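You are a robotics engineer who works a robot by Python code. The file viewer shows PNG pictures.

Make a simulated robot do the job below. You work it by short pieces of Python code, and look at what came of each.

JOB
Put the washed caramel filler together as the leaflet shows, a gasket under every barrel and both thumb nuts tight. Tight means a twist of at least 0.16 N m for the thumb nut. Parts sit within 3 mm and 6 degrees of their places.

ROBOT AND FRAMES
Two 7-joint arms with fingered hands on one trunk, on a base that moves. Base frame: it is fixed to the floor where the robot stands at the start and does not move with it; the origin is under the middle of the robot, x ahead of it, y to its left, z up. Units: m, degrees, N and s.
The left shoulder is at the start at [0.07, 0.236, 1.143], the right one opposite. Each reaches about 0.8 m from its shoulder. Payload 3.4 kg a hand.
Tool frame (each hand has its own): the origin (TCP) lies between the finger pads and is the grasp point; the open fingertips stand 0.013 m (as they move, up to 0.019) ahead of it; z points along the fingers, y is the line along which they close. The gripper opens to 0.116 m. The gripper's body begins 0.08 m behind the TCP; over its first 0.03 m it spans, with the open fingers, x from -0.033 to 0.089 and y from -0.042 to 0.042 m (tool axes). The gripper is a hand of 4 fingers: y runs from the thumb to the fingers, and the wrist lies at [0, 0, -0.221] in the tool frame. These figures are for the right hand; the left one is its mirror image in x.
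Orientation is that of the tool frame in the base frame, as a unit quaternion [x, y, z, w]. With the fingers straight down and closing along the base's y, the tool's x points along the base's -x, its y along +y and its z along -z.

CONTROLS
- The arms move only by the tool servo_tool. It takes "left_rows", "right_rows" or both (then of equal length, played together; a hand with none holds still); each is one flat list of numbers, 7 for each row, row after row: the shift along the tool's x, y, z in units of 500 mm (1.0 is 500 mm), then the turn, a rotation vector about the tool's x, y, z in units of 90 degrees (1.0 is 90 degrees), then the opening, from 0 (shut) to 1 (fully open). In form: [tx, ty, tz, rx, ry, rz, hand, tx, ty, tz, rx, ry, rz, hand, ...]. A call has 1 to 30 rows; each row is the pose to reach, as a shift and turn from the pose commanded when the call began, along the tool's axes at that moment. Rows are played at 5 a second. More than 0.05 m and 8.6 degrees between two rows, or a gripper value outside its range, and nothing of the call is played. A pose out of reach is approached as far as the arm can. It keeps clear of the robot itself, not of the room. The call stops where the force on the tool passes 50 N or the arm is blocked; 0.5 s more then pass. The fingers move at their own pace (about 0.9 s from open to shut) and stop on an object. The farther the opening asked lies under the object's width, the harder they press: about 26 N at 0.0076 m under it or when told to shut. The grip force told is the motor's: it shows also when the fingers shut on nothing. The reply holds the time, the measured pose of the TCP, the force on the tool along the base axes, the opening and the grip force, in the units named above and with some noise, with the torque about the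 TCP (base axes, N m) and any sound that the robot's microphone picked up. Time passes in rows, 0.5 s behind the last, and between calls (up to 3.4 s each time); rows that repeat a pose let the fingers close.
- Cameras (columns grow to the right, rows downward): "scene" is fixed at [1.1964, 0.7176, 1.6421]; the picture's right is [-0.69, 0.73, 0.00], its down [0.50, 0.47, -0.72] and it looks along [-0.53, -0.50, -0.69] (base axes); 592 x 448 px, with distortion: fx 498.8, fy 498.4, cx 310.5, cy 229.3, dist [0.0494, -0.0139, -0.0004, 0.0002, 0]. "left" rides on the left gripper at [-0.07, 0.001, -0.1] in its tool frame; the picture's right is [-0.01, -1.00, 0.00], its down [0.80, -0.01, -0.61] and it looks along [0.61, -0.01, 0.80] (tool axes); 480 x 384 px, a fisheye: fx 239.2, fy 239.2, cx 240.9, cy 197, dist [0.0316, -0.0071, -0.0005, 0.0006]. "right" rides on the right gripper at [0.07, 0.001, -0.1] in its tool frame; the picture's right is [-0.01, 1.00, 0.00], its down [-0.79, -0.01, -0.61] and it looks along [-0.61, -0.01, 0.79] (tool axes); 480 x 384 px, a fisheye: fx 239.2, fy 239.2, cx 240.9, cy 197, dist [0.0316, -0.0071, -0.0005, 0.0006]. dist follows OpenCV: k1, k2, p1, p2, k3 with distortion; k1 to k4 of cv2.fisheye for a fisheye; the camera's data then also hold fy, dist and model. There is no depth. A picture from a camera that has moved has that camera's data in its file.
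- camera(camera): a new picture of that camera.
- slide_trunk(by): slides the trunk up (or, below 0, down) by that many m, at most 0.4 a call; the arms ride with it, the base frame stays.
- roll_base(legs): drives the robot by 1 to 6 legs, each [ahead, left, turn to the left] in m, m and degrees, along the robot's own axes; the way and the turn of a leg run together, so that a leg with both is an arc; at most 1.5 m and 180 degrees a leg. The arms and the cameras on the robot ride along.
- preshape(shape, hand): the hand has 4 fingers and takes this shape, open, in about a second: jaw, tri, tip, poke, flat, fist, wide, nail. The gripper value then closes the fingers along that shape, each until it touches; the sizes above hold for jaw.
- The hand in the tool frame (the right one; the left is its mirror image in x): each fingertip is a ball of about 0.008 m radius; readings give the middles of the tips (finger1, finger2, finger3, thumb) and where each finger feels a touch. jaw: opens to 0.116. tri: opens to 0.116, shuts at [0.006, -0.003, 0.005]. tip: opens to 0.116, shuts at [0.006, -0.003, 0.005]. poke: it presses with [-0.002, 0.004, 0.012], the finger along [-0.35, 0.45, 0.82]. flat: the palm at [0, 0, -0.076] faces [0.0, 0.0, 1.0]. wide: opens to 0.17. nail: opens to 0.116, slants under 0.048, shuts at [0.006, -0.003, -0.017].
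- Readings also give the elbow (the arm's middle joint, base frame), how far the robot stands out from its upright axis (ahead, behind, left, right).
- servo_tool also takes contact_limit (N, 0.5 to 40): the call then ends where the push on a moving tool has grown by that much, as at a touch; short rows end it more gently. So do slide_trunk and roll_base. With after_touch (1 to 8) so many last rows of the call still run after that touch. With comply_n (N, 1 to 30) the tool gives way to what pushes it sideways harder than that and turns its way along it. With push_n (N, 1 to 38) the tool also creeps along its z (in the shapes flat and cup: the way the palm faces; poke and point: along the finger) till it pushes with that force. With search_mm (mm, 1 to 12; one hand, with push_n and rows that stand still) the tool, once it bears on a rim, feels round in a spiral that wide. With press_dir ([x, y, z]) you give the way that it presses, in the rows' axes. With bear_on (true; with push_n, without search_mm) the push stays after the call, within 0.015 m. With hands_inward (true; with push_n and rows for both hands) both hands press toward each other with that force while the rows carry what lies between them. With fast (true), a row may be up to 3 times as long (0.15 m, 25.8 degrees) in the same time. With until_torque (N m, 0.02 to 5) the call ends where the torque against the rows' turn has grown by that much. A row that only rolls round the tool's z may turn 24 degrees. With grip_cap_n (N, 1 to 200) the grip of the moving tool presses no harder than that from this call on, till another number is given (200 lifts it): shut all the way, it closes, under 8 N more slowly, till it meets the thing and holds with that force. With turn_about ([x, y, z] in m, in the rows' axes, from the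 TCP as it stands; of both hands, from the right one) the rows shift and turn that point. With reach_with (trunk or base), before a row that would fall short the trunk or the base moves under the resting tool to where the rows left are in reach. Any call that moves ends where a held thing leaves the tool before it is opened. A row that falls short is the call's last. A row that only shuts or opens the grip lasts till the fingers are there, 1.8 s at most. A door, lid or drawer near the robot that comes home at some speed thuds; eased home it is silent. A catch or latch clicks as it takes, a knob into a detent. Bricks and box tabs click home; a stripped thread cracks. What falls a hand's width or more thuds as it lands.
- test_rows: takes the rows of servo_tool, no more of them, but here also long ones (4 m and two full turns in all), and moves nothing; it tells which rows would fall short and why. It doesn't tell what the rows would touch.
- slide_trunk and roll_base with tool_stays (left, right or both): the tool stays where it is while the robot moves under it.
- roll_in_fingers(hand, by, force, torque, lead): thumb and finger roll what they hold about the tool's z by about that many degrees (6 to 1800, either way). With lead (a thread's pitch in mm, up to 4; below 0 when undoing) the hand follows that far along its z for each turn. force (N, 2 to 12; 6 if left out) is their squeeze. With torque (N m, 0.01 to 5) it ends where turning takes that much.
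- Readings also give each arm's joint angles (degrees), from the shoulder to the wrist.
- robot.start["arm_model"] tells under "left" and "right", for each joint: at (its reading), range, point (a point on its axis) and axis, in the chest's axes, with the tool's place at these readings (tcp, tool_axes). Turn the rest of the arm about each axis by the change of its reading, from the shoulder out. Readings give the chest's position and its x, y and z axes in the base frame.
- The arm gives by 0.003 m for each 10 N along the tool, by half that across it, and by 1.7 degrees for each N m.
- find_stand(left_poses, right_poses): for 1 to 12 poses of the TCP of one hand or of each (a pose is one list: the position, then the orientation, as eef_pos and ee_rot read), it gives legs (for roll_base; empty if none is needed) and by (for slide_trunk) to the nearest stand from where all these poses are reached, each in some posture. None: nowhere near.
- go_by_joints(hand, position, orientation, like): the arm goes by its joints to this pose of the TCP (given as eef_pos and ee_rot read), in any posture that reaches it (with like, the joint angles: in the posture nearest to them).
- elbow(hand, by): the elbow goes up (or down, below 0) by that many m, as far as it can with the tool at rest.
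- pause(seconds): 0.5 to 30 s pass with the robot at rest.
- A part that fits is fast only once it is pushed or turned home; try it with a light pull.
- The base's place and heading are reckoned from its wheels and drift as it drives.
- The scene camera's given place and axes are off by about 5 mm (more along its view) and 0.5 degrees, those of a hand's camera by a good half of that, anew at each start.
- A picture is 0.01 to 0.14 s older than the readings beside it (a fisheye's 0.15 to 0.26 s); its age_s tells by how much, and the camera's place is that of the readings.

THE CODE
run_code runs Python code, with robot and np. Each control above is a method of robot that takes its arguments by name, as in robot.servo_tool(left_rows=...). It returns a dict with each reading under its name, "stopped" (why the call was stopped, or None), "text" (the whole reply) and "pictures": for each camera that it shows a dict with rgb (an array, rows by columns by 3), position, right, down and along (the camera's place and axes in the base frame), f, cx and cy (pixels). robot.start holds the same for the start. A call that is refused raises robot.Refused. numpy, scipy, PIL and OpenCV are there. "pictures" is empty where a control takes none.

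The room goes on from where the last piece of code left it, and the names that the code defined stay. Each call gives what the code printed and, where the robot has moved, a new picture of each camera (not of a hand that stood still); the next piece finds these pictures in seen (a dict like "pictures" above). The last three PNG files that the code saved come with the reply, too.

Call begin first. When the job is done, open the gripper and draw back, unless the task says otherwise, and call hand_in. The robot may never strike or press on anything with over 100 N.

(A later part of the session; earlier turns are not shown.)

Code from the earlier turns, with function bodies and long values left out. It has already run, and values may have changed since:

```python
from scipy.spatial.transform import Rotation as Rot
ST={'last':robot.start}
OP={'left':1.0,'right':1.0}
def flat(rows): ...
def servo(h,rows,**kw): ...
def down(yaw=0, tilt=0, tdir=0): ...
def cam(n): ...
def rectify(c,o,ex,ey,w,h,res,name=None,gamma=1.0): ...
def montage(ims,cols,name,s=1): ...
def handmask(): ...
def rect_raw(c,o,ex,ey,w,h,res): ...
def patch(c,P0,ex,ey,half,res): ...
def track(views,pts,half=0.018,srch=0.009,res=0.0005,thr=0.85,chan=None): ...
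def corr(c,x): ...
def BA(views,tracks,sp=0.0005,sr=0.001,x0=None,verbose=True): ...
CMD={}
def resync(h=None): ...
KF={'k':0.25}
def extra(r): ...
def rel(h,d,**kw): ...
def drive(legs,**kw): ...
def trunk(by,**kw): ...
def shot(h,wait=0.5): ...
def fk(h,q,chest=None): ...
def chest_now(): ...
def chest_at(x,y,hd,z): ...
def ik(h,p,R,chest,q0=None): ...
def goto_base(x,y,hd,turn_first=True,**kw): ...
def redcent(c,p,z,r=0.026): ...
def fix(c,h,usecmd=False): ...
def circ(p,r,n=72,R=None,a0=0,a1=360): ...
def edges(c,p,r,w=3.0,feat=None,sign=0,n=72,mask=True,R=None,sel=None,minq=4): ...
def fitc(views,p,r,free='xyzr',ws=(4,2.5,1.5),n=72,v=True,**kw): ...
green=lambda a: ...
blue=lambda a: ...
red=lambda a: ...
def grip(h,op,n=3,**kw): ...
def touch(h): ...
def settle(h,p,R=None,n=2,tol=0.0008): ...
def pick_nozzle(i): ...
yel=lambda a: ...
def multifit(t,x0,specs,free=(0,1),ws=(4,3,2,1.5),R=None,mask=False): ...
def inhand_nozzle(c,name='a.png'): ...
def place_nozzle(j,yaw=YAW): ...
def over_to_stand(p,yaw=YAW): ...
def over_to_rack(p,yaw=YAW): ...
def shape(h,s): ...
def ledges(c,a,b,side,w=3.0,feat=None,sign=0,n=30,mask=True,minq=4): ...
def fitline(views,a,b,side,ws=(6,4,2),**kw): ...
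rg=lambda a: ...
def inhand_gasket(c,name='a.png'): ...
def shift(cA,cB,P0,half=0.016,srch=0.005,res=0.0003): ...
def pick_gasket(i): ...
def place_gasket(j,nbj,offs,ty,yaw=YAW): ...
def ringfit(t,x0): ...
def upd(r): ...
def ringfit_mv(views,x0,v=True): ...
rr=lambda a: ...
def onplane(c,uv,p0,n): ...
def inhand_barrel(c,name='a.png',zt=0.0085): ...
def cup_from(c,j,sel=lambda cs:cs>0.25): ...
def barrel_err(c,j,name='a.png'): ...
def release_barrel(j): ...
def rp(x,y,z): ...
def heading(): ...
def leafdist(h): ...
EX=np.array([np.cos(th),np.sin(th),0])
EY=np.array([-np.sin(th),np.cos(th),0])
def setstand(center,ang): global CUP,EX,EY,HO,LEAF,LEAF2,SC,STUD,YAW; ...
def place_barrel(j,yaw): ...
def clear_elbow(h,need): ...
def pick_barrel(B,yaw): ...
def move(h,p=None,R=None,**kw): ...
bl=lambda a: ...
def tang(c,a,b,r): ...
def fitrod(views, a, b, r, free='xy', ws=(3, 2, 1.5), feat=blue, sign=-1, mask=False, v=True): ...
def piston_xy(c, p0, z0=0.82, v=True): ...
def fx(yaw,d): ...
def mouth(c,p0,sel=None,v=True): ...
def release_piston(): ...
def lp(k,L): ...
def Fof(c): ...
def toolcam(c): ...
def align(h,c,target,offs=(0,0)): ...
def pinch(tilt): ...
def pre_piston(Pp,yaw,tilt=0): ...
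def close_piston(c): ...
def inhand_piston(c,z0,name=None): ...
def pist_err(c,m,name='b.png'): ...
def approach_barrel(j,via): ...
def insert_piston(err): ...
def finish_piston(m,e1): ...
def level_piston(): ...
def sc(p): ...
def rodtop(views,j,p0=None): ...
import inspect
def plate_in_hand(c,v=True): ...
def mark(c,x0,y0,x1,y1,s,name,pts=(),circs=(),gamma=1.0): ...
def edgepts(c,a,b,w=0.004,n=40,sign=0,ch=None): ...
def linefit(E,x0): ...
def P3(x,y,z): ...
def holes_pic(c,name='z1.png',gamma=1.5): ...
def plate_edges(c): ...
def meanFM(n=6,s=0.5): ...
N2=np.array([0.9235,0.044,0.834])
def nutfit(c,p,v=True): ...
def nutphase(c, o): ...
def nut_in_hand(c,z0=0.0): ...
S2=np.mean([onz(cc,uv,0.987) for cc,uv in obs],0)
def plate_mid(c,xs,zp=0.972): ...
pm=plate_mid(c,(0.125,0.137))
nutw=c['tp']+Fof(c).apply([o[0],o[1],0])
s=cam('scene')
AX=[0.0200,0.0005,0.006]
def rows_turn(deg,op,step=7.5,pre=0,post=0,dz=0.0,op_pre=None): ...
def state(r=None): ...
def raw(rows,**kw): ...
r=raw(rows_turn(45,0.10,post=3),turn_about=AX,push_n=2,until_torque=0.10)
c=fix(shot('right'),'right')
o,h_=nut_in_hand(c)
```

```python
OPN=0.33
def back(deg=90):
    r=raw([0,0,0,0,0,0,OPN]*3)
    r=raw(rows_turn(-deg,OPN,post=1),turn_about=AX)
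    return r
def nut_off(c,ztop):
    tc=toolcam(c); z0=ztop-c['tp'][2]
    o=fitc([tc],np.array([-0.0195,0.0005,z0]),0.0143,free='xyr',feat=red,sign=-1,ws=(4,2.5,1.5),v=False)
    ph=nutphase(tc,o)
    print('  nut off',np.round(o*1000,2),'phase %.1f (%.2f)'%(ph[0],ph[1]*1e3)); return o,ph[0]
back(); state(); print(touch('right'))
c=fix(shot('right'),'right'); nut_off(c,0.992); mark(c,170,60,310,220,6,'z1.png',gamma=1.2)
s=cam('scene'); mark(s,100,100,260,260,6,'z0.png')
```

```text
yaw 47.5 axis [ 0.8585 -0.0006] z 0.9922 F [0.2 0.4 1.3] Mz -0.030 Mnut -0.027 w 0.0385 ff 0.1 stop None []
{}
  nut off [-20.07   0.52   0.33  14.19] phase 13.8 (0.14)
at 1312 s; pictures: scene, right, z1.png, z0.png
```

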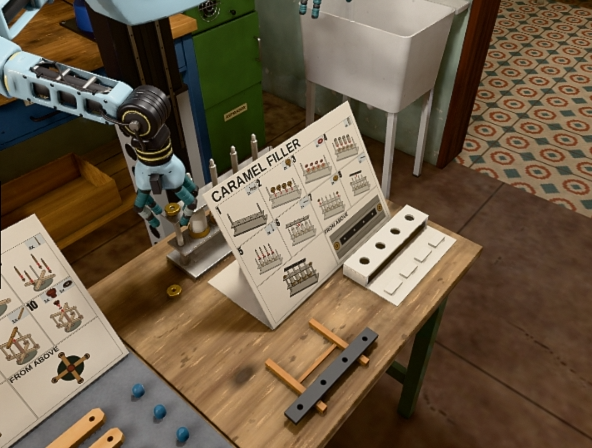

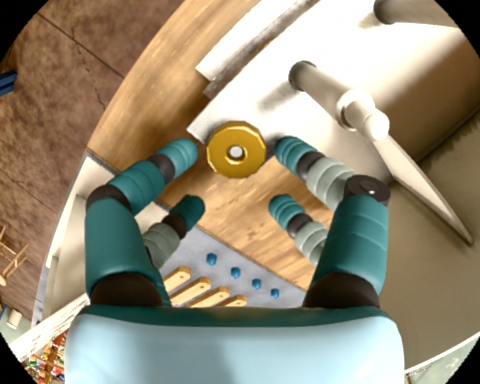

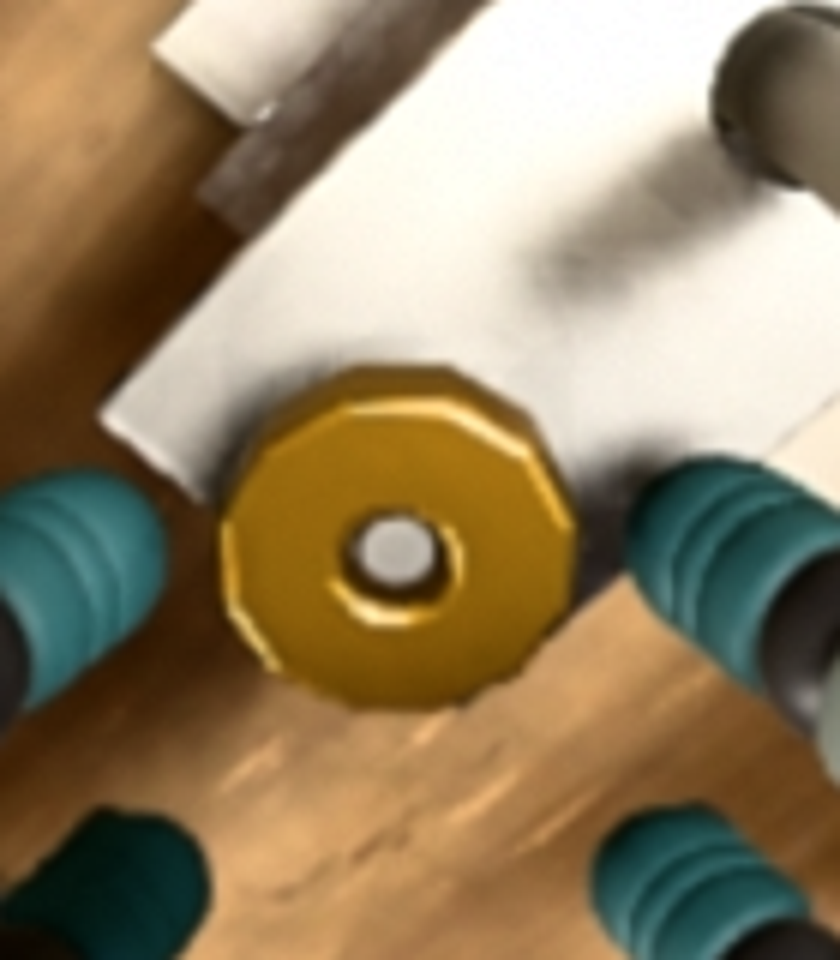

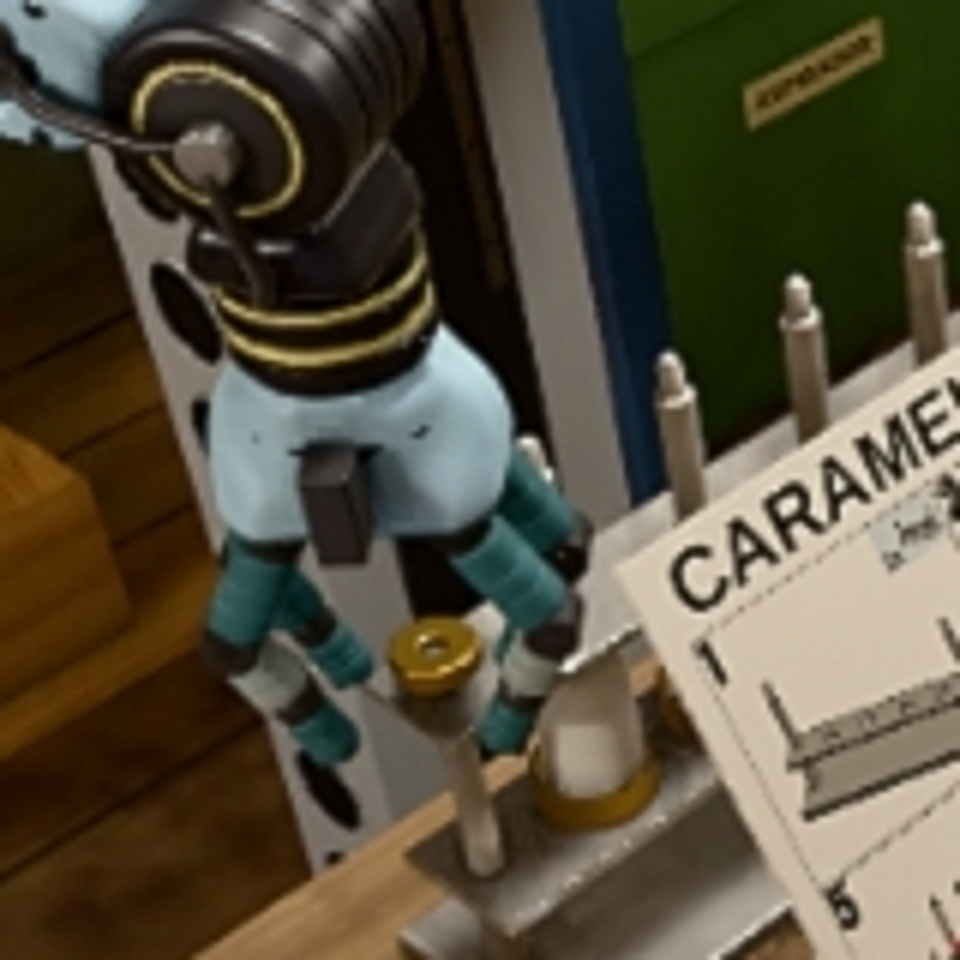

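```python
def nut_meas(c,zg=0.0):
    tc=toolcam(c)
    o=fitc([tc],np.array([-0.0198,0.0005,zg]),0.0142,free='xyr',feat=red,sign=-1,ws=(4,2.5,1.5),v=False)
    o=fitc([tc],o[:3],0.0142,free='xyz',feat=red,sign=-1,ws=(2,1.5),v=False)
    ph=nutphase(tc,o)
    print('  nut off',np.round(o[:3]*1000,2),'top z %.4f'%(c['tp'][2]+o[2]),'phase %.1f (%.2f)'%(ph[0],ph[1]*1e3)); return o,ph[0]
def recentre(zrel=-0.0005,gain=0.7):
    c=fix(shot('right'),'right'); o,ph=nut_meas(c)
    e=np.array([o[0]+0.0198,o[1]-0.0005,o[2]-zrel]); e=np.clip(e*gain,-0.002,0.002)
    if np.abs(e).max()>0.0003:
        raw([-e[0]/0.5,e[1]/0.5,-e[2]/0.5,0,0,0,OPN])
    return c,o,ph
def stroke(deg=90,T=0.08,cap=8,push=2):
    raw([0,0,0,0,0,0,0.10]*3,grip_cap_n=cap)
    r=raw(rows_turn(deg,0.10,post=2),turn_about=AX,push_n=push,until_torque=T)
    return state(),r['stopped']
Y0=47.5
for i in range(4):
    c,o,ph=recentre()
    yaw,stop=stroke()
    if stop: break
    back(Y0-yaw); state()
c=fix(shot('right'),'right'); nut_meas(c); mark(c,170,60,310,220,6,'z1.png',gamma=1.2)
```

```text
nut off [-19.85   0.37  -0.07] top z 0.9916 phase 11.6 (0.14)
  yaw -42.5 axis [0.8587 0.0007] z 0.9899 F [-0.2  1.6  1.8] Mz -0.010 Mnut 0.010 w 0.0223 ff 8.6 stop None []
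  yaw 47.4 axis [0.8593 0.0014] z 0.9885 F [0.7 0.6 1. ] Mz 0.030 Mnut 0.028 w 0.0378 ff 0.0 stop None []
  nut off [-20.73   0.6    2.  ] top z 0.9913 phase 18.9 (0.21)
  yaw -42.8 axis [ 0.8589 -0.0001] z 0.9893 F [0.2 1.1 1.8] Mz 0.010 Mnut 0.029 w 0.0230 ff 7.8 stop None []
  yaw 47.8 axis [0.8592 0.0015] z 0.9894 F [ 0.2 -0.6 -0.2] Mz -0.010 Mnut -0.021 w 0.0373 ff 0.1 stop None []
  nut off [-20.83   0.61   1.45] top z 0.9912 phase 19.7 (0.21)
  yaw -42.1 axis [ 0.8593 -0.0006] z 0.9893 F [-0.2  2.4  1.8] Mz 0.010 Mnut 0.041 w 0.0211 ff 7.9 stop None []
  yaw 47.4 axis [0.8587 0.0001] z 0.9889 F [-0.4  0.4 -0.1] Mz -0.010 Mnut 0.001 w 0.0390 ff 0.0 stop None []
  nut off [-19.67   0.37   3.07] top z 0.9908 phase 22.1 (0.15)
  yaw -42.7 axis [ 0.8595 -0.    ] z 0.9895 F [1.5 1.  2.3] Mz 0.010 Mnut 0.044 w 0.0231 ff 8.4 stop None []
  yaw 47.4 axis [0.8606 0.0004] z 0.9886 F [0.3 0.4 0. ] Mz -0.030 Mnut -0.029 w 0.0375 ff 0.1 stop None []
  nut off [-20.8    1.1    2.19] top z 0.9914 phase 25.2 (0.16)
at 1352 s; pictures: scene, right, z1.png
```

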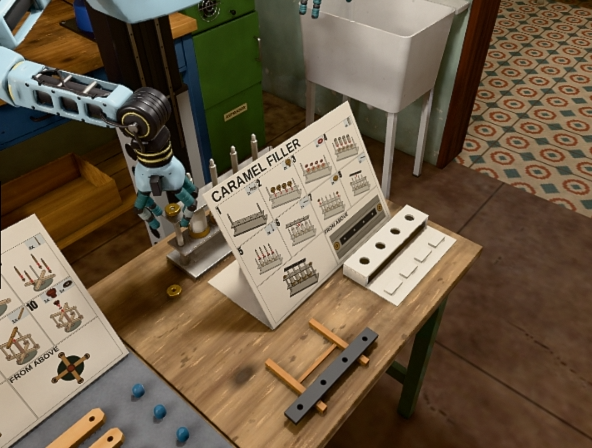

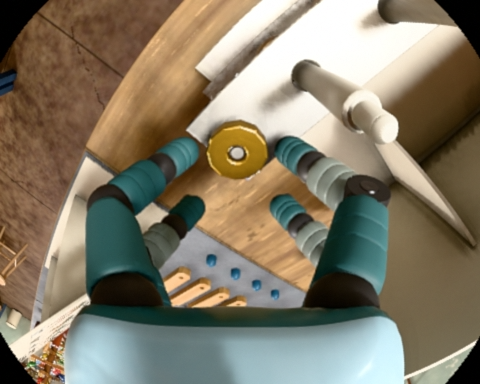

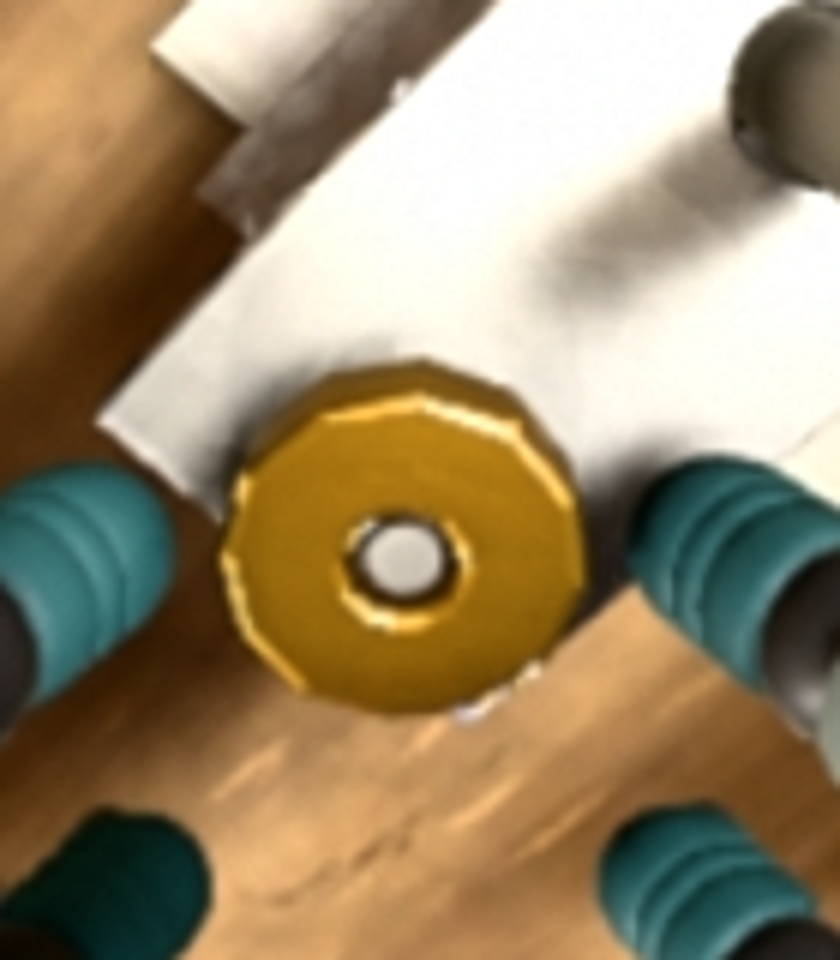

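```python
def recentre(ymid,zrel=0.0005,gain=0.7):
    c=fix(shot('right'),'right'); o,ph=nut_meas(c)
    yaw=(Fof(c).as_euler('xyz',degrees=True)[2]-ymid+180)%360-180
    d=(ph-15+15)%30-15
    if yaw+d>49: d-=30
    if abs(d)<2.5: d=0
    e=np.array([o[0]+0.0196,o[1]-0.0005,o[2]-zrel]); e=np.clip(e*gain,-0.002,0.002)
    if np.abs(e).max()>0.0003: raw([-e[0]/0.5,e[1]/0.5,-e[2]/0.5,0,0,0,OPN])
    if d: raw(rows_turn(-d,OPN),turn_about=AX)
    return c,o,yaw+d
def stroke(deg=90,T=0.08,cap=8,dz=0.0004,step=7.5):
    raw([0,0,0,0,0,0,0.10]*3,grip_cap_n=cap)
    r=raw(rows_turn(deg,0.10,post=2,dz=dz*deg/90,step=step),turn_about=AX,until_torque=T)
    return state(),r['stopped']
def rundown(ymid,n,T=0.09):
    for i in range(n):
        c,o,y0=recentre(ymid)
        yaw,stop=stroke(y0+44,T=T)
        yaw=(yaw-ymid+180)%360-180
        if stop: return True
        # next start: a multiple of 30 on from here, less the usual lag
        k=np.floor((49-yaw)/30); back(k*30+2 if yaw+k*30+2<49.5 else k*30)
    return False
print(rundown(2.5,8))
c=fix(shot('right'),'right'); nut_meas(c); mark(c,170,60,310,220,6,'z1.png',gamma=1.2)
s=cam('scene'); mark(s,100,100,260,260,6,'z0.png')
```

```text
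nut off [-20.72   1.04   1.93] top z 0.9911 phase 25.3 (0.17)
  yaw -41.6 axis [ 0.8577 -0.0001] z 0.9895 F [-1.2  2.5  0.2] Mz 0.020 Mnut 0.041 w 0.0230 ff 7.6 stop None []
  nut off [-18.9    0.62   1.89] top z 0.9908 phase 17.9 (0.20)
  yaw -41.6 axis [0.858  0.0009] z 0.9893 F [ 0.2  2.3 -0.4] Mz -0.010 Mnut 0.027 w 0.0226 ff 8.1 stop None []
  nut off [-20.15   0.6    1.95] top z 0.9918 phase 15.3 (0.16)
  yaw -41.6 axis [0.858  0.0009] z 0.9899 F [ 1.  1. -0.] Mz 0.010 Mnut 0.038 w 0.0222 ff 3.1 stop None []
  nut off [-19.08   0.28   0.03] top z 0.9902 phase 13.4 (0.12)
  yaw -41.7 axis [0.8583 0.0013] z 0.9906 F [-0.2  1.6  0. ] Mz -0.020 Mnut 0.000 w 0.0199 ff 7.9 stop None []
  nut off [-19.94   0.95  -0.12] top z 0.9898 phase 12.2 (0.16)
  yaw -41.2 axis [0.8572 0.0012] z 0.9893 F [-0.2  0.7  0. ] Mz 0.020 Mnut 0.028 w 0.0188 ff 7.7 stop None []
  nut off [-19.39  -0.44  -0.51] top z 0.9878 phase 14.9 (0.12)
  yaw -41.5 axis [0.8585 0.0008] z 0.9881 F [-1.1  2.1 -0.4] Mz 0.000 Mnut 0.015 w 0.0241 ff 7.7 stop None []
  nut off [-20.21   0.55   0.61] top z 0.9892 phase 11.1 (0.12)
  yaw -41.6 axis [0.8585 0.0005] z 0.9885 F [0.8 1.8 0.5] Mz -0.030 Mnut 0.007 w 0.0223 ff 3.6 stop None []
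  nut off [-19.64   1.12   0.68] top z 0.9872 phase 19.1 (0.16)
  yaw -41.6 axis [0.8579 0.0008] z 0.9865 F [ 0.6  1.4 -0.2] Mz 0.000 Mnut 0.030 w 0.0194 ff 8.0 stop None []
False
  nut off [-19.24   0.93   0.37] top z 0.9869 phase 19.3 (0.18)
at 1435 s; pictures: scene, right, z1.png, z0.png
```

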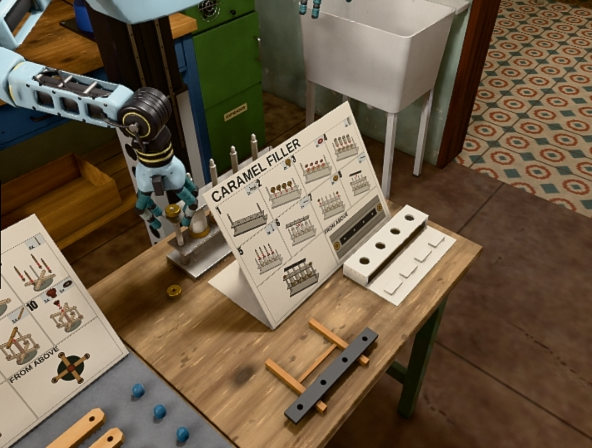

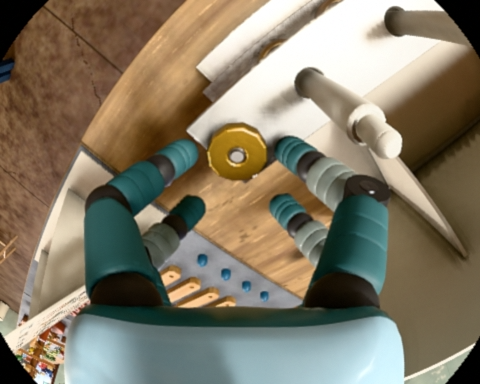

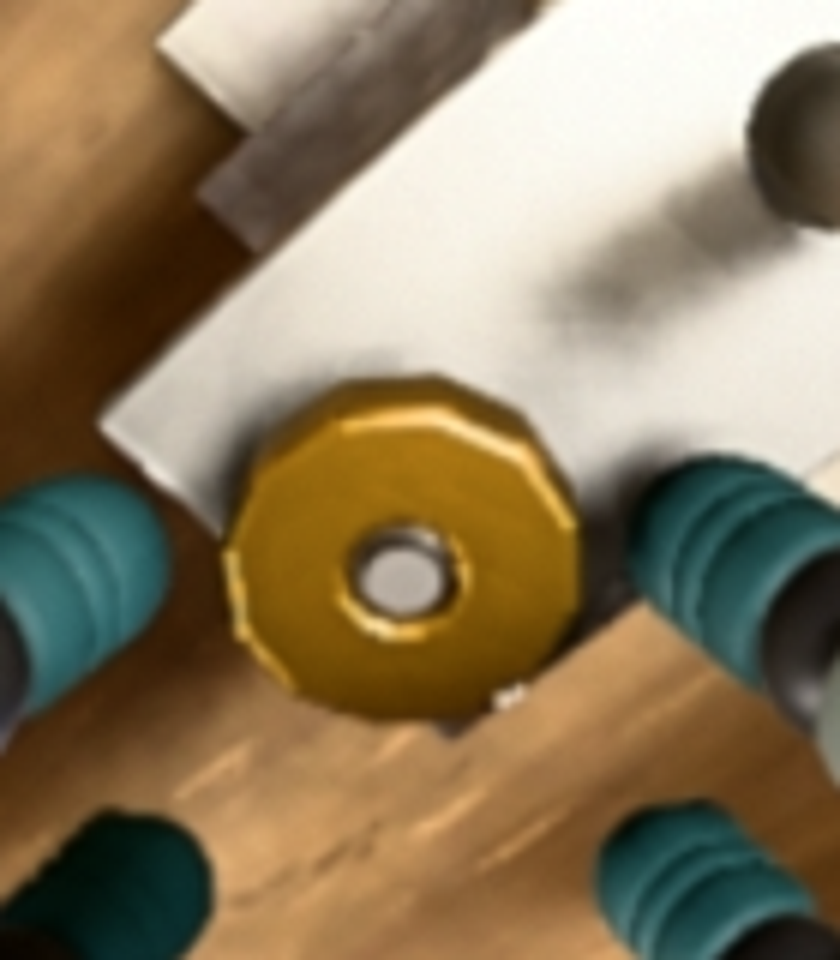

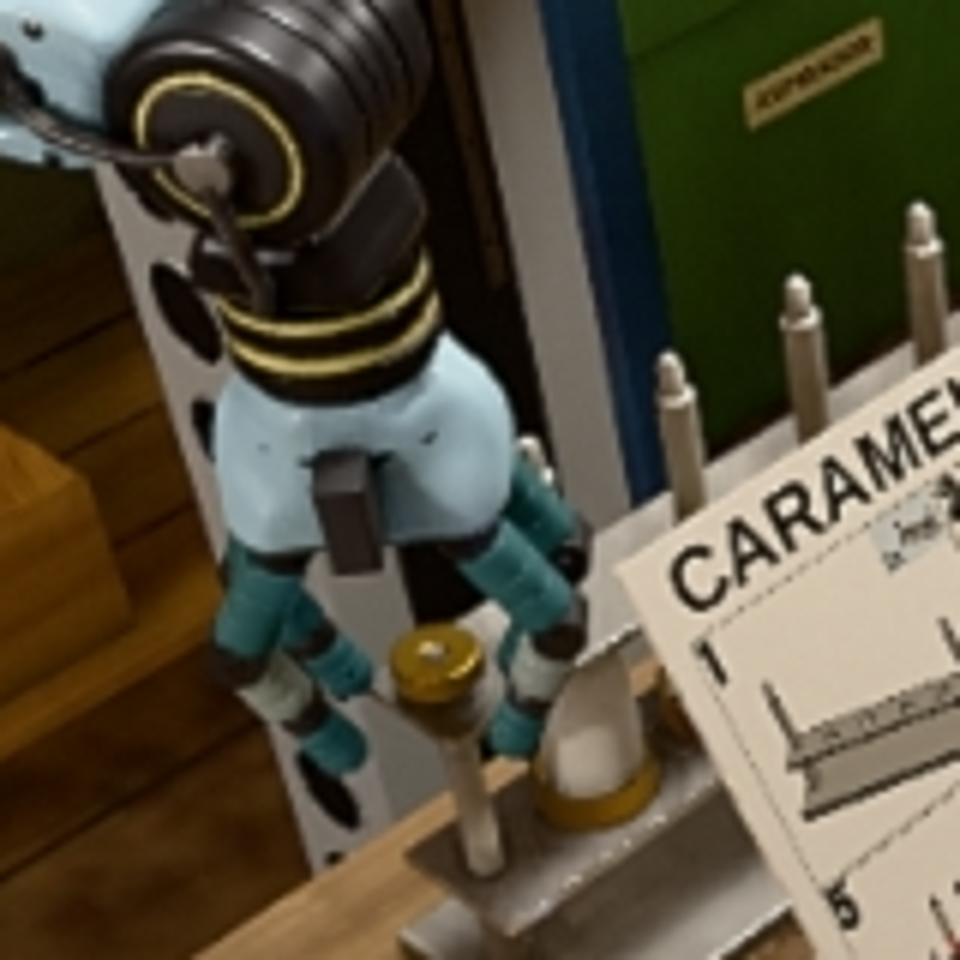

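```python
ZMIN=0.9875
def recentre(ymid,zrel=0.0005,gain=0.7):
    c=fix(shot('right'),'right'); o,ph=nut_meas(c)
    yaw=(Fof(c).as_euler('xyz',degrees=True)[2]-ymid+180)%360-180
    d=(ph-15+15)%30-15
    if yaw+d>49: d-=30
    if abs(d)<2.5: d=0
    e=np.array([o[0]+0.0196,o[1]-0.0005,o[2]-zrel]); e=np.clip(e*gain,-0.002,0.002)
    e[2]=max(e[2],0.7*(ZMIN-c['tp'][2]))
    if np.abs(e).max()>0.0003: raw([-e[0]/0.5,e[1]/0.5,-e[2]/0.5,0,0,0,OPN])
    if d: raw(rows_turn(-d,OPN),turn_about=AX)
    return c,o,yaw+d
def rundown(ymid,n,T=0.09,cap=10):
    for i in range(n):
        c,o,y0=recentre(ymid)
        yaw,stop=stroke(y0+44,T=T,cap=cap,dz=0.0004 if c['tp'][2]>ZMIN+0.0008 else 0)
        yaw=(yaw-ymid+180)%360-180
        if stop: return True
        k=np.floor((49-yaw)/30); back(k*30+2 if yaw+k*30+2<49.5 else k*30)
    return False
print(rundown(2.5,6))
c=fix(shot('right'),'right'); nut_meas(c); mark(c,170,60,310,220,6,'z1.png',gamma=1.2)
s=cam('scene'); mark(s,100,100,260,260,6,'z0.png')
```

```text
nut off [-19.46   0.92   0.95] top z 0.9875 phase 19.7 (0.18)
  yaw -41.6 axis [0.8592 0.0006] z 0.9876 F [0.6 1.6 0.1] Mz -0.040 Mnut -0.008 w 0.0209 ff 9.9 stop None []
  nut off [-19.7    1.23  -0.77] top z 0.9880 phase 14.4 (0.20)
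  yaw -41.6 axis [0.8578 0.0001] z 0.9876 F [-0.3  3.7  0.7] Mz 0.000 Mnut 0.050 w 0.0214 ff 9.9 stop None []
  nut off [-19.21   0.17   0.74] top z 0.9874 phase 19.7 (0.22)
  yaw -41.5 axis [0.8573 0.0012] z 0.9877 F [-0.8  2.9 -0.3] Mz 0.000 Mnut 0.032 w 0.0210 ff 9.8 stop None []
  nut off [-19.78   0.08   0.13] top z 0.9872 phase 17.2 (0.17)
  yaw -41.6 axis [ 0.8587 -0.0001] z 0.9874 F [0.  2.6 0.1] Mz 0.020 Mnut 0.059 w 0.0199 ff 10.0 stop None []
  nut off [-19.39   0.22  -0.49] top z 0.9873 phase 12.7 (0.20)
  yaw -41.5 axis [0.8575 0.0016] z 0.9874 F [0.5 1.9 0.1] Mz -0.010 Mnut 0.025 w 0.0222 ff 9.9 stop None []
  nut off [-19.16   0.57  -0.87] top z 0.9866 phase 14.3 (0.14)
  yaw -24.7 axis [ 0.8607 -0.0001] z 0.9874 F [ 3.8 -1.1 -0.8] Mz -0.100 Mnut -0.086 w 0.0210 ff 10.3 stop stopped in row 13 (right hand): the torque grew by the amount asked; the commanded pose is now the measured one []
True
  nut off [-22.08   0.88  -0.37] top z 0.9869 phase 21.3 (0.11)
at 1492 s; pictures: scene, right, z1.png, z0.png
```

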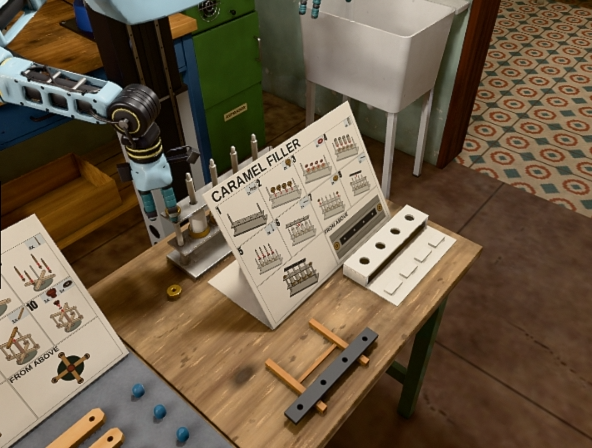

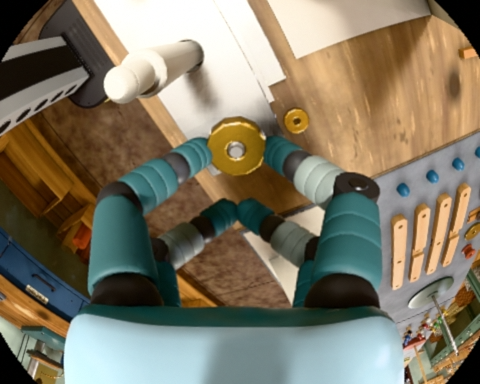

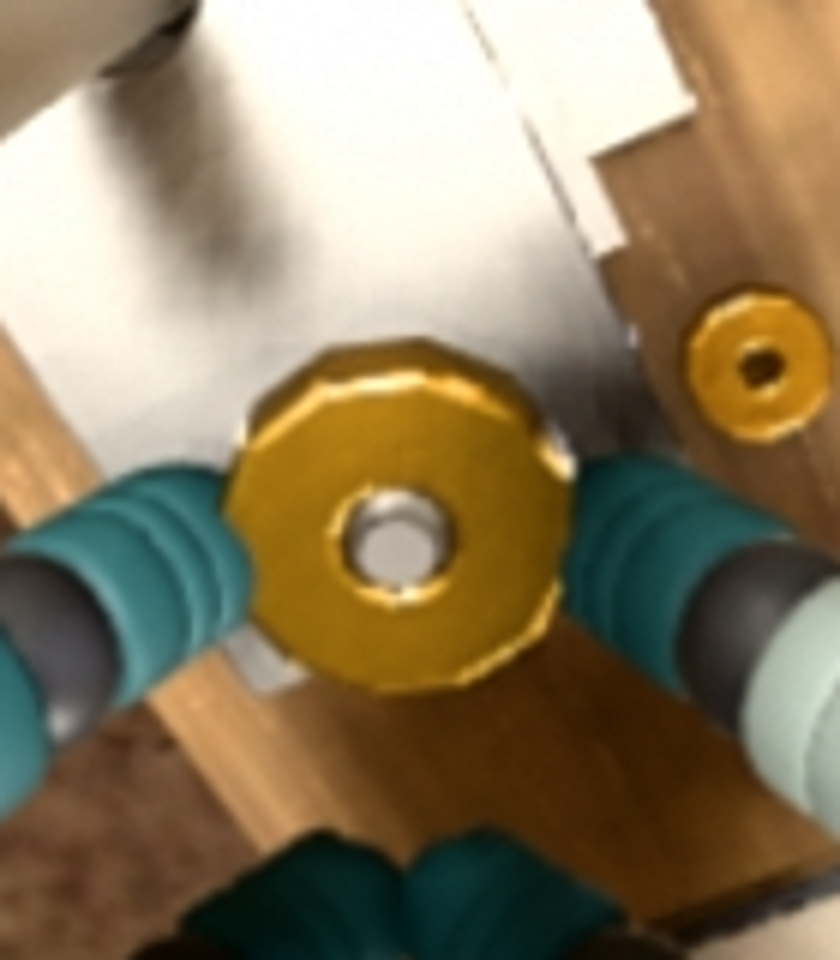

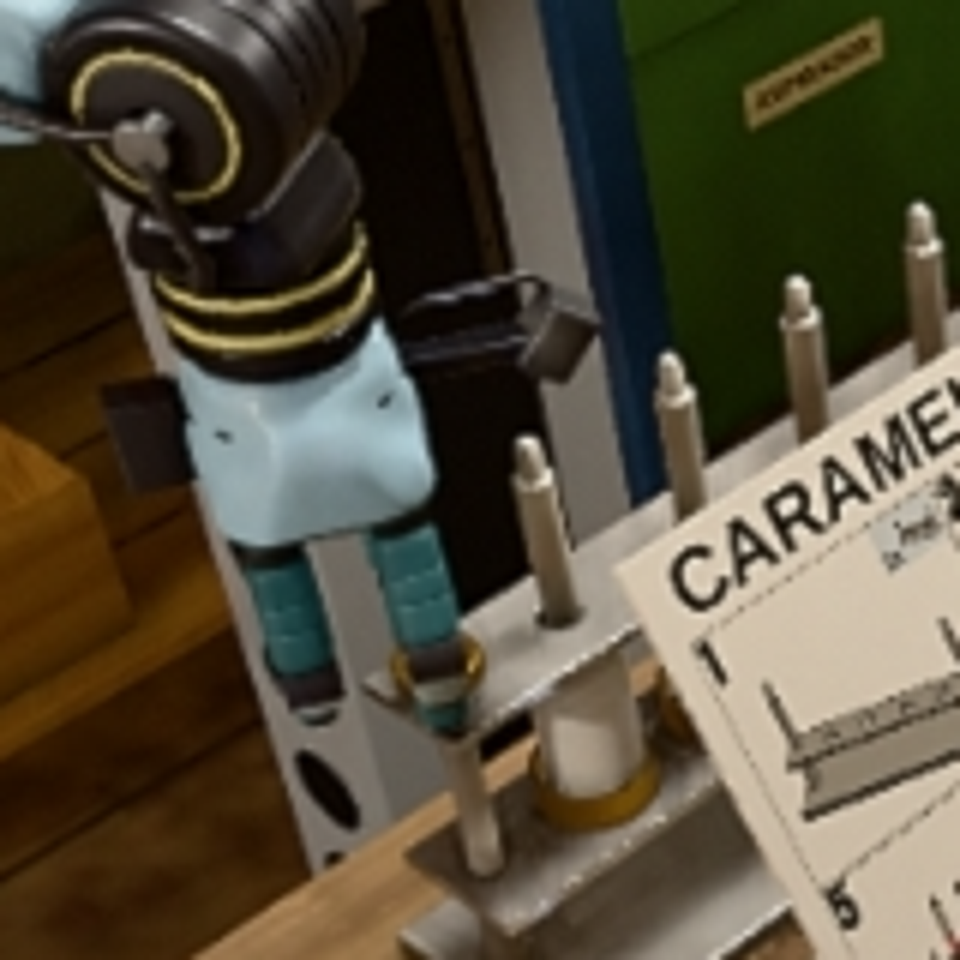

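```python
def torque(n=4):
    Ms=[];Fs=[]
    for i in range(n):
        r=robot.pause(seconds=0.5); upd(r); R=Rot.from_quat(r['right_ee_rot']); a=R.apply(AX)
        F=np.array(r['right_mean force']); Ms.append((np.array(r['right_moment'])-np.cross(a,F))[2]); Fs.append(F)
    x=-R.apply([1,0,0])
    return np.degrees(np.arctan2(x[1],x[0])),np.mean(Ms),np.mean(Fs,0)
def tighten(target,maxdeg,ds=4,cap=22,n=3):
    raw([0,0,0,0,0,0,0.05]*4,grip_cap_n=cap)
    y,M,F=torque(n); print('   start yaw %.1f M %.3f F %s ff %.1f'%(y,M,np.round(F,1),ST['last']['right_finger_force']))
    tot=0
    while tot<maxdeg:
        r=raw(rows_turn(ds,0.05,step=2),turn_about=AX); tot+=ds
        y,M,F=torque(n); print('   yaw %.1f M %.3f F %s'%(y,M,np.round(F,1)), r['stopped'], [l for l in r['text'].split('\n') if 'sound' in l or 'heard' in l])
        if M>=target or r['stopped']: break
    return y,M
back(60)
c,o,y0=recentre(2.5); c,o,y0=recentre(2.5)
y,M=tighten(0.08,48)
c=fix(shot('right'),'right'); nut_meas(c); mark(c,170,60,310,220,6,'z1.png',gamma=1.2)
```

```text
nut off [-19.66  -0.26  -0.4 ] top z 0.9865 phase 22.9 (0.17)
  nut off [-19.37  -0.18  -0.76] top z 0.9873 phase 15.5 (0.09)
   start yaw 43.6 M 0.013 F [ 2.1  1.9 -0. ] ff 22.7
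   yaw 40.1 M 0.037 F [0.5 1.3 0.3] None []
   yaw 36.0 M 0.043 F [-0.3  0.6 -0.1] None []
   yaw 32.0 M 0.095 F [-0.7  0.5 -0. ] None []
  nut off [-20.29   1.03   0.7 ] top z 0.9888 phase 25.3 (0.10)
at 1511 s; pictures: scene, right, z1.png
```

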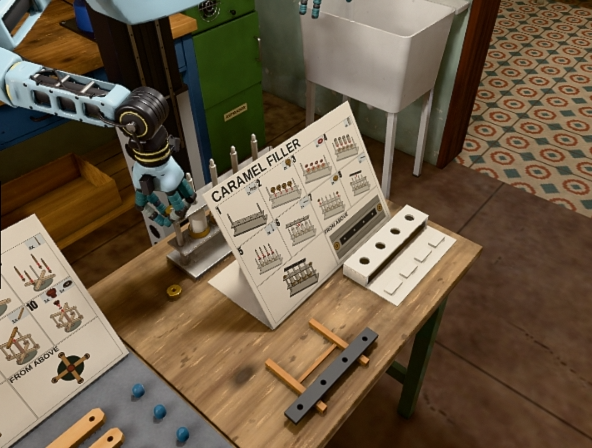

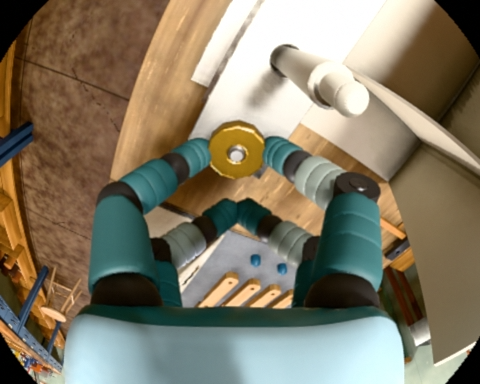

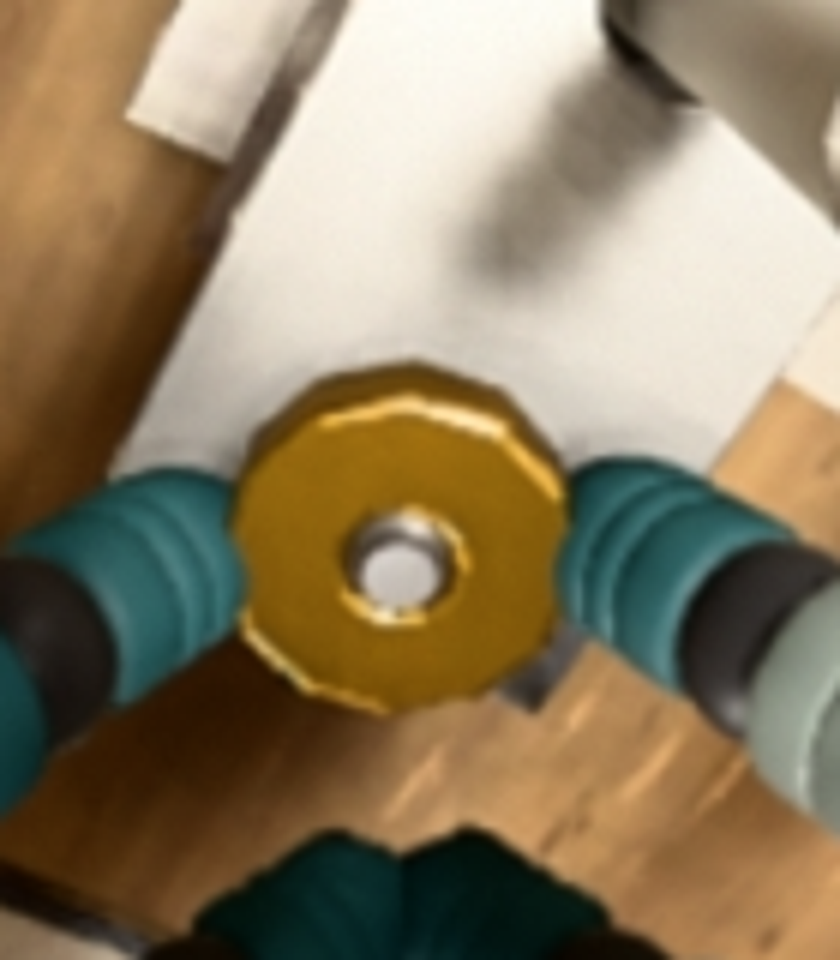

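```python
raw([0,0,0,0,0,0,OPN]*4); OP['right']=OPN
resync('right') if 'h' in str(inspect.signature(resync)) else resync()
print(touch('right'))
KF['k']=0.3
setstand(np.array([0.7192,-0.0053,0]),2.5)
rel('right',np.array([0,0,0.035]),step=0.008,contact_limit=4)
move('right',np.array([0.955,-0.03,1.03]),down(50),op=0.34,step=0.02)
move('right',np.array([0.96,-0.01,0.95]),down(75),op=0.34,step=0.02,contact_limit=4)
move('right',np.array([0.955,0.03,0.865]),down(75),op=0.34,step=0.015,contact_limit=4)
print(leafdist('right'),ST['last']['right_elbow'])
c=fix(shot('right'),'right'); o,h_=nutfit(c,N2); print(nutphase(c,o))
s=cam('scene'); mark(s,60,130,260,330,5,'z0.png')
```

```text
{}
  move err 0.0016 0.0 right p [0.876  0.0097 1.023 ] z [ 0.01   0.003 -1.   ] y [-0.527  0.85  -0.003] F [0.0, 0.3, -0.6] M [0.01, -0.01, -0.02] w 0.0386 ff 0.1 q [44.7, 69.9, -54.8, 102.9, 73.7, -85.4, 1.0] stop None
  move err 0.0011 0.6 right p [ 0.9551 -0.0311  1.0297] z [-0.009  0.005 -1.   ] y [-0.767  0.642  0.01 ] F [0.4, 0.6, 0.0] M [0.0, 0.01, 0.01] w 0.0397 ff 0.0 q [38.8, 86.7, -54.2, 105.2, 83.6, -75.4, -27.8] stop None
  move err 0.0019 0.4 right p [ 0.9611 -0.0091  0.9488] z [-0.005 -0.004 -1.   ] y [-0.965  0.262  0.004] F [-0.3, 0.2, 0.0] M [-0.04, 0.04, -0.01] w 0.0397 ff 0.1 q [35.6, 75.3, -57.5, 91.5, 77.0, -69.8, -56.4] stop None
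  move err 0.0009 0.2 right p [0.9556 0.0299 0.8644] z [-0.003 -0.002 -1.   ] y [-0.966  0.258  0.002] F [-0.2, -0.1, -0.2] M [-0.01, -0.03, 0.01] w 0.0397 ff 0.1 q [39.0, 57.8, -63.1, 67.7, 72.8, -64.2, -63.9] stop None
[0.251 0.115 0.112] [0.9819, -0.2439, 1.2278]
outer [0.9235 0.0436 0.834  0.0135] hole [0.9217 0.0426 0.834  0.0057]
(np.float64(28.361337466363402), np.float64(9.675869869131922e-05))
at 1525 s; pictures: scene, right, z0.png
```

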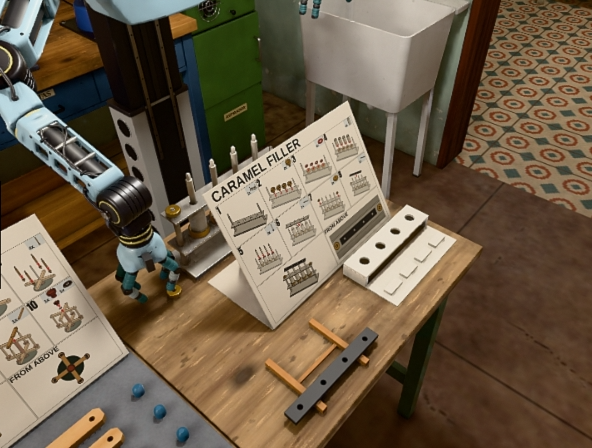

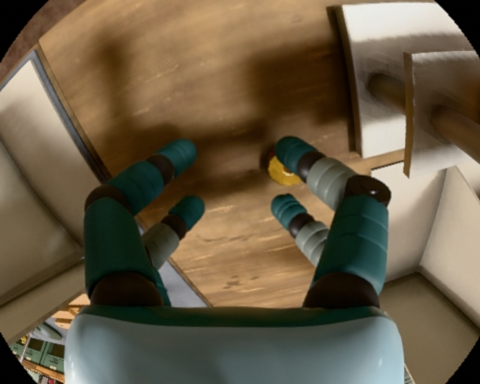

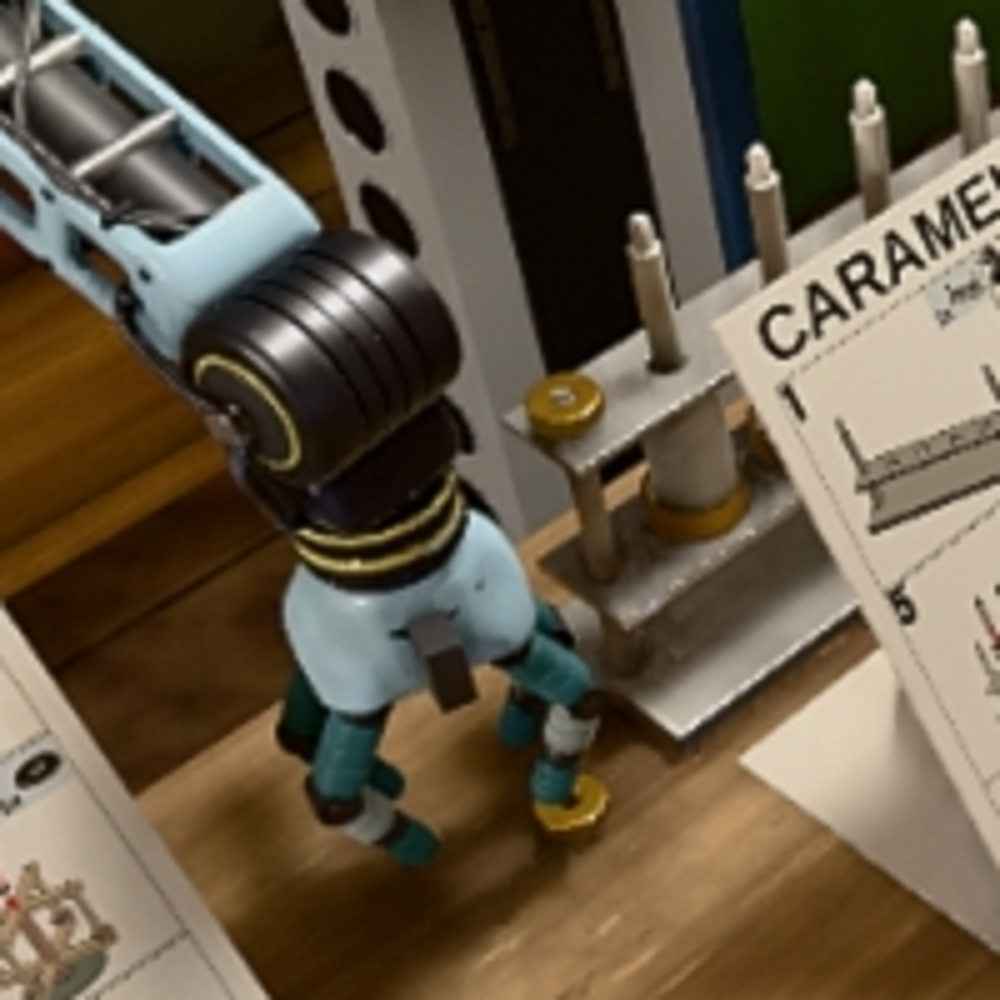

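```python
t=N2+fx(75,0.0192); print(t)
move('right',np.array([0.955,t[1],0.856]),down(75),op=0.34,step=0.01,contact_limit=3)
move('right',np.array([t[0],t[1],0.852]),down(75),op=0.34,step=0.005,contact_limit=2.5)
print(leafdist('right'),touch('right'))
c=fix(shot('right'),'right'); o,h_=nutfit(c,N2); print(nutphase(c,o)); off=Fof(c).inv().apply(o[:3]-c['tp']); print(off)
s=cam('scene'); mark(s,60,130,260,330,5,'z0.png')
mark(c,170,90,310,230,6,'z1.png',circs=[(o,o[3]),(h_,h_[3])])
```

```text
[0.9285 0.0625 0.834 ]
  move err 0.0009 0.3 right p [0.9548 0.062  0.8553] z [-0.005 -0.004 -1.   ] y [-0.966  0.258  0.004] F [-0.5, 0.1, -0.8] M [-0.01, 0.01, 0.0] w 0.0397 ff 0.1 q [43.6, 49.0, -62.7, 53.6, 72.1, -65.3, -70.2] stop None
  move err 0.0023 0.2 right p [0.9282 0.064  0.8502] z [-0.    -0.003 -1.   ] y [-0.966  0.258 -0.   ] F [-0.1, 0.8, -0.4] M [-0.01, -0.02, 0.02] w 0.0397 ff 0.1 q [43.2, 47.7, -63.3, 56.2, 70.1, -65.3, -65.8] stop None
[0.235 0.086 0.086] {}
outer [0.9223 0.0448 0.834  0.0142] hole [0.9226 0.0445 0.834  0.0044]
(np.float64(18.3001557710964), np.float64(0.00013970356130920322))
[-0.0198  0.0011 -0.0166]
at 1529 s; pictures: scene, right, z0.png, z1.png
```

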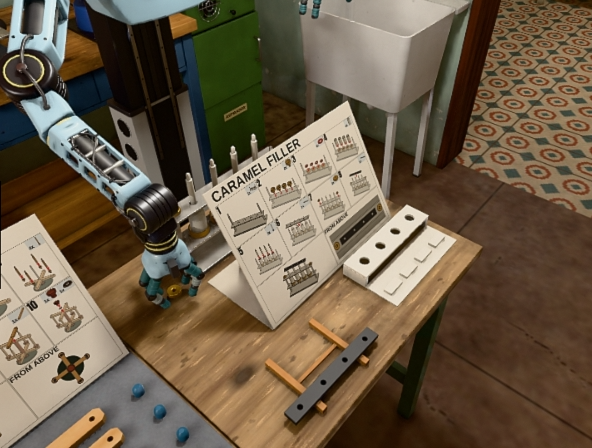

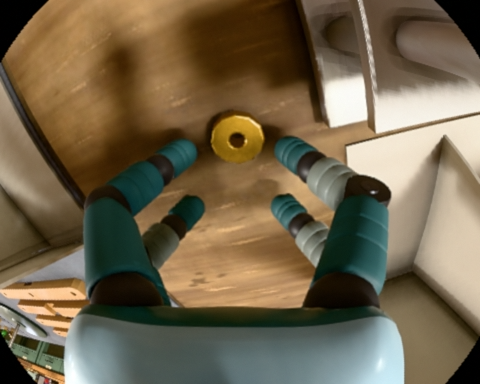

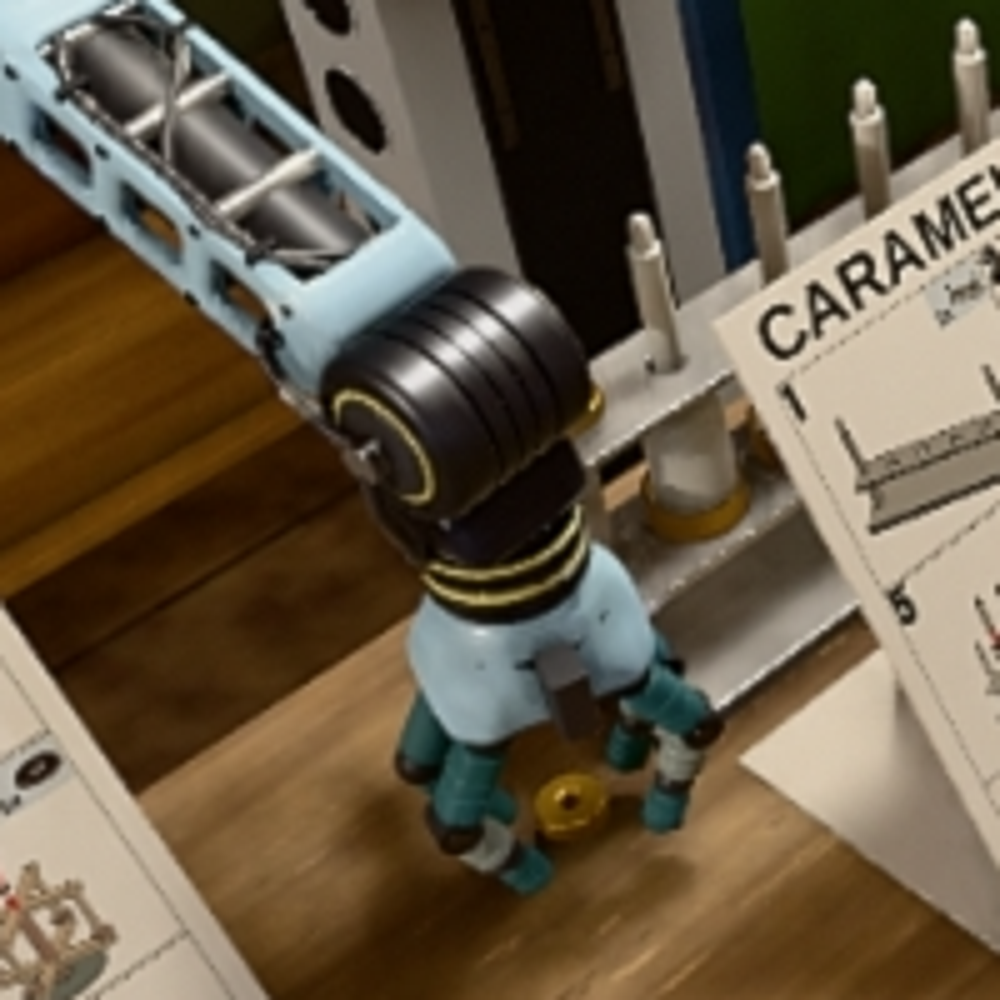

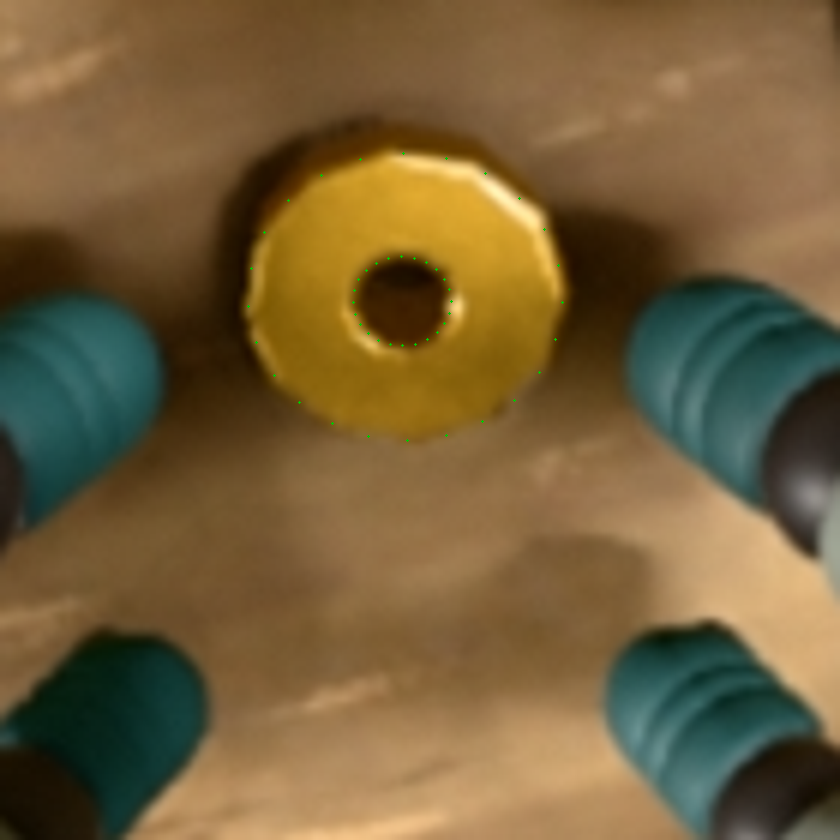

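```python
KF['k']=0
p0,R0_=CMD['right']
piv=p0+R0_.apply([0.0195,0,0]); Rz=Rot.from_euler('z',-3.5,degrees=True)
d=Fof(c).apply([off[0]+0.0192,off[1]-0.0004,0])
move('right',piv+Rz.apply(p0-piv)+d+np.array([0,0,-0.004]),Rz*R0_,op=0.34)
try: rel('right',np.array([0,0,0.8345-(c['tp'][2]-0.004)]),step=0.002,contact_limit=2.5)
except Exception as e: print('EXC',e)
print(touch('right'))
c=fix(shot('right'),'right'); o,ph=nut_meas(c)
mark(c,170,90,310,230,6,'z1.png')
```

```text
move err 0.0017 0.4 right p [0.9297 0.0617 0.8461] z [ 0.002 -0.003 -1.   ] y [-0.95   0.311 -0.003] F [-0.2, -0.4, 0.2] M [0.03, 0.0, 0.03] w 0.0397 ff 0.1 q [42.7, 47.4, -63.1, 55.8, 69.8, -64.9, -62.6] stop None
  move err 0.0014 0.3 right p [0.9286 0.0608 0.8353] z [ 0.001 -0.004 -1.   ] y [-0.95   0.313 -0.002] F [-0.6, 0.9, -0.6] M [0.02, 0.0, 0.02] w 0.0397 ff 0.1 q [42.4, 45.5, -63.1, 52.6, 69.7, -63.6, -64.0] stop None
{}
  nut off [-18.16   0.64  -1.03] top z 0.8348 phase 8.1 (0.15)
at 1532 s; pictures: scene, right, z1.png
```

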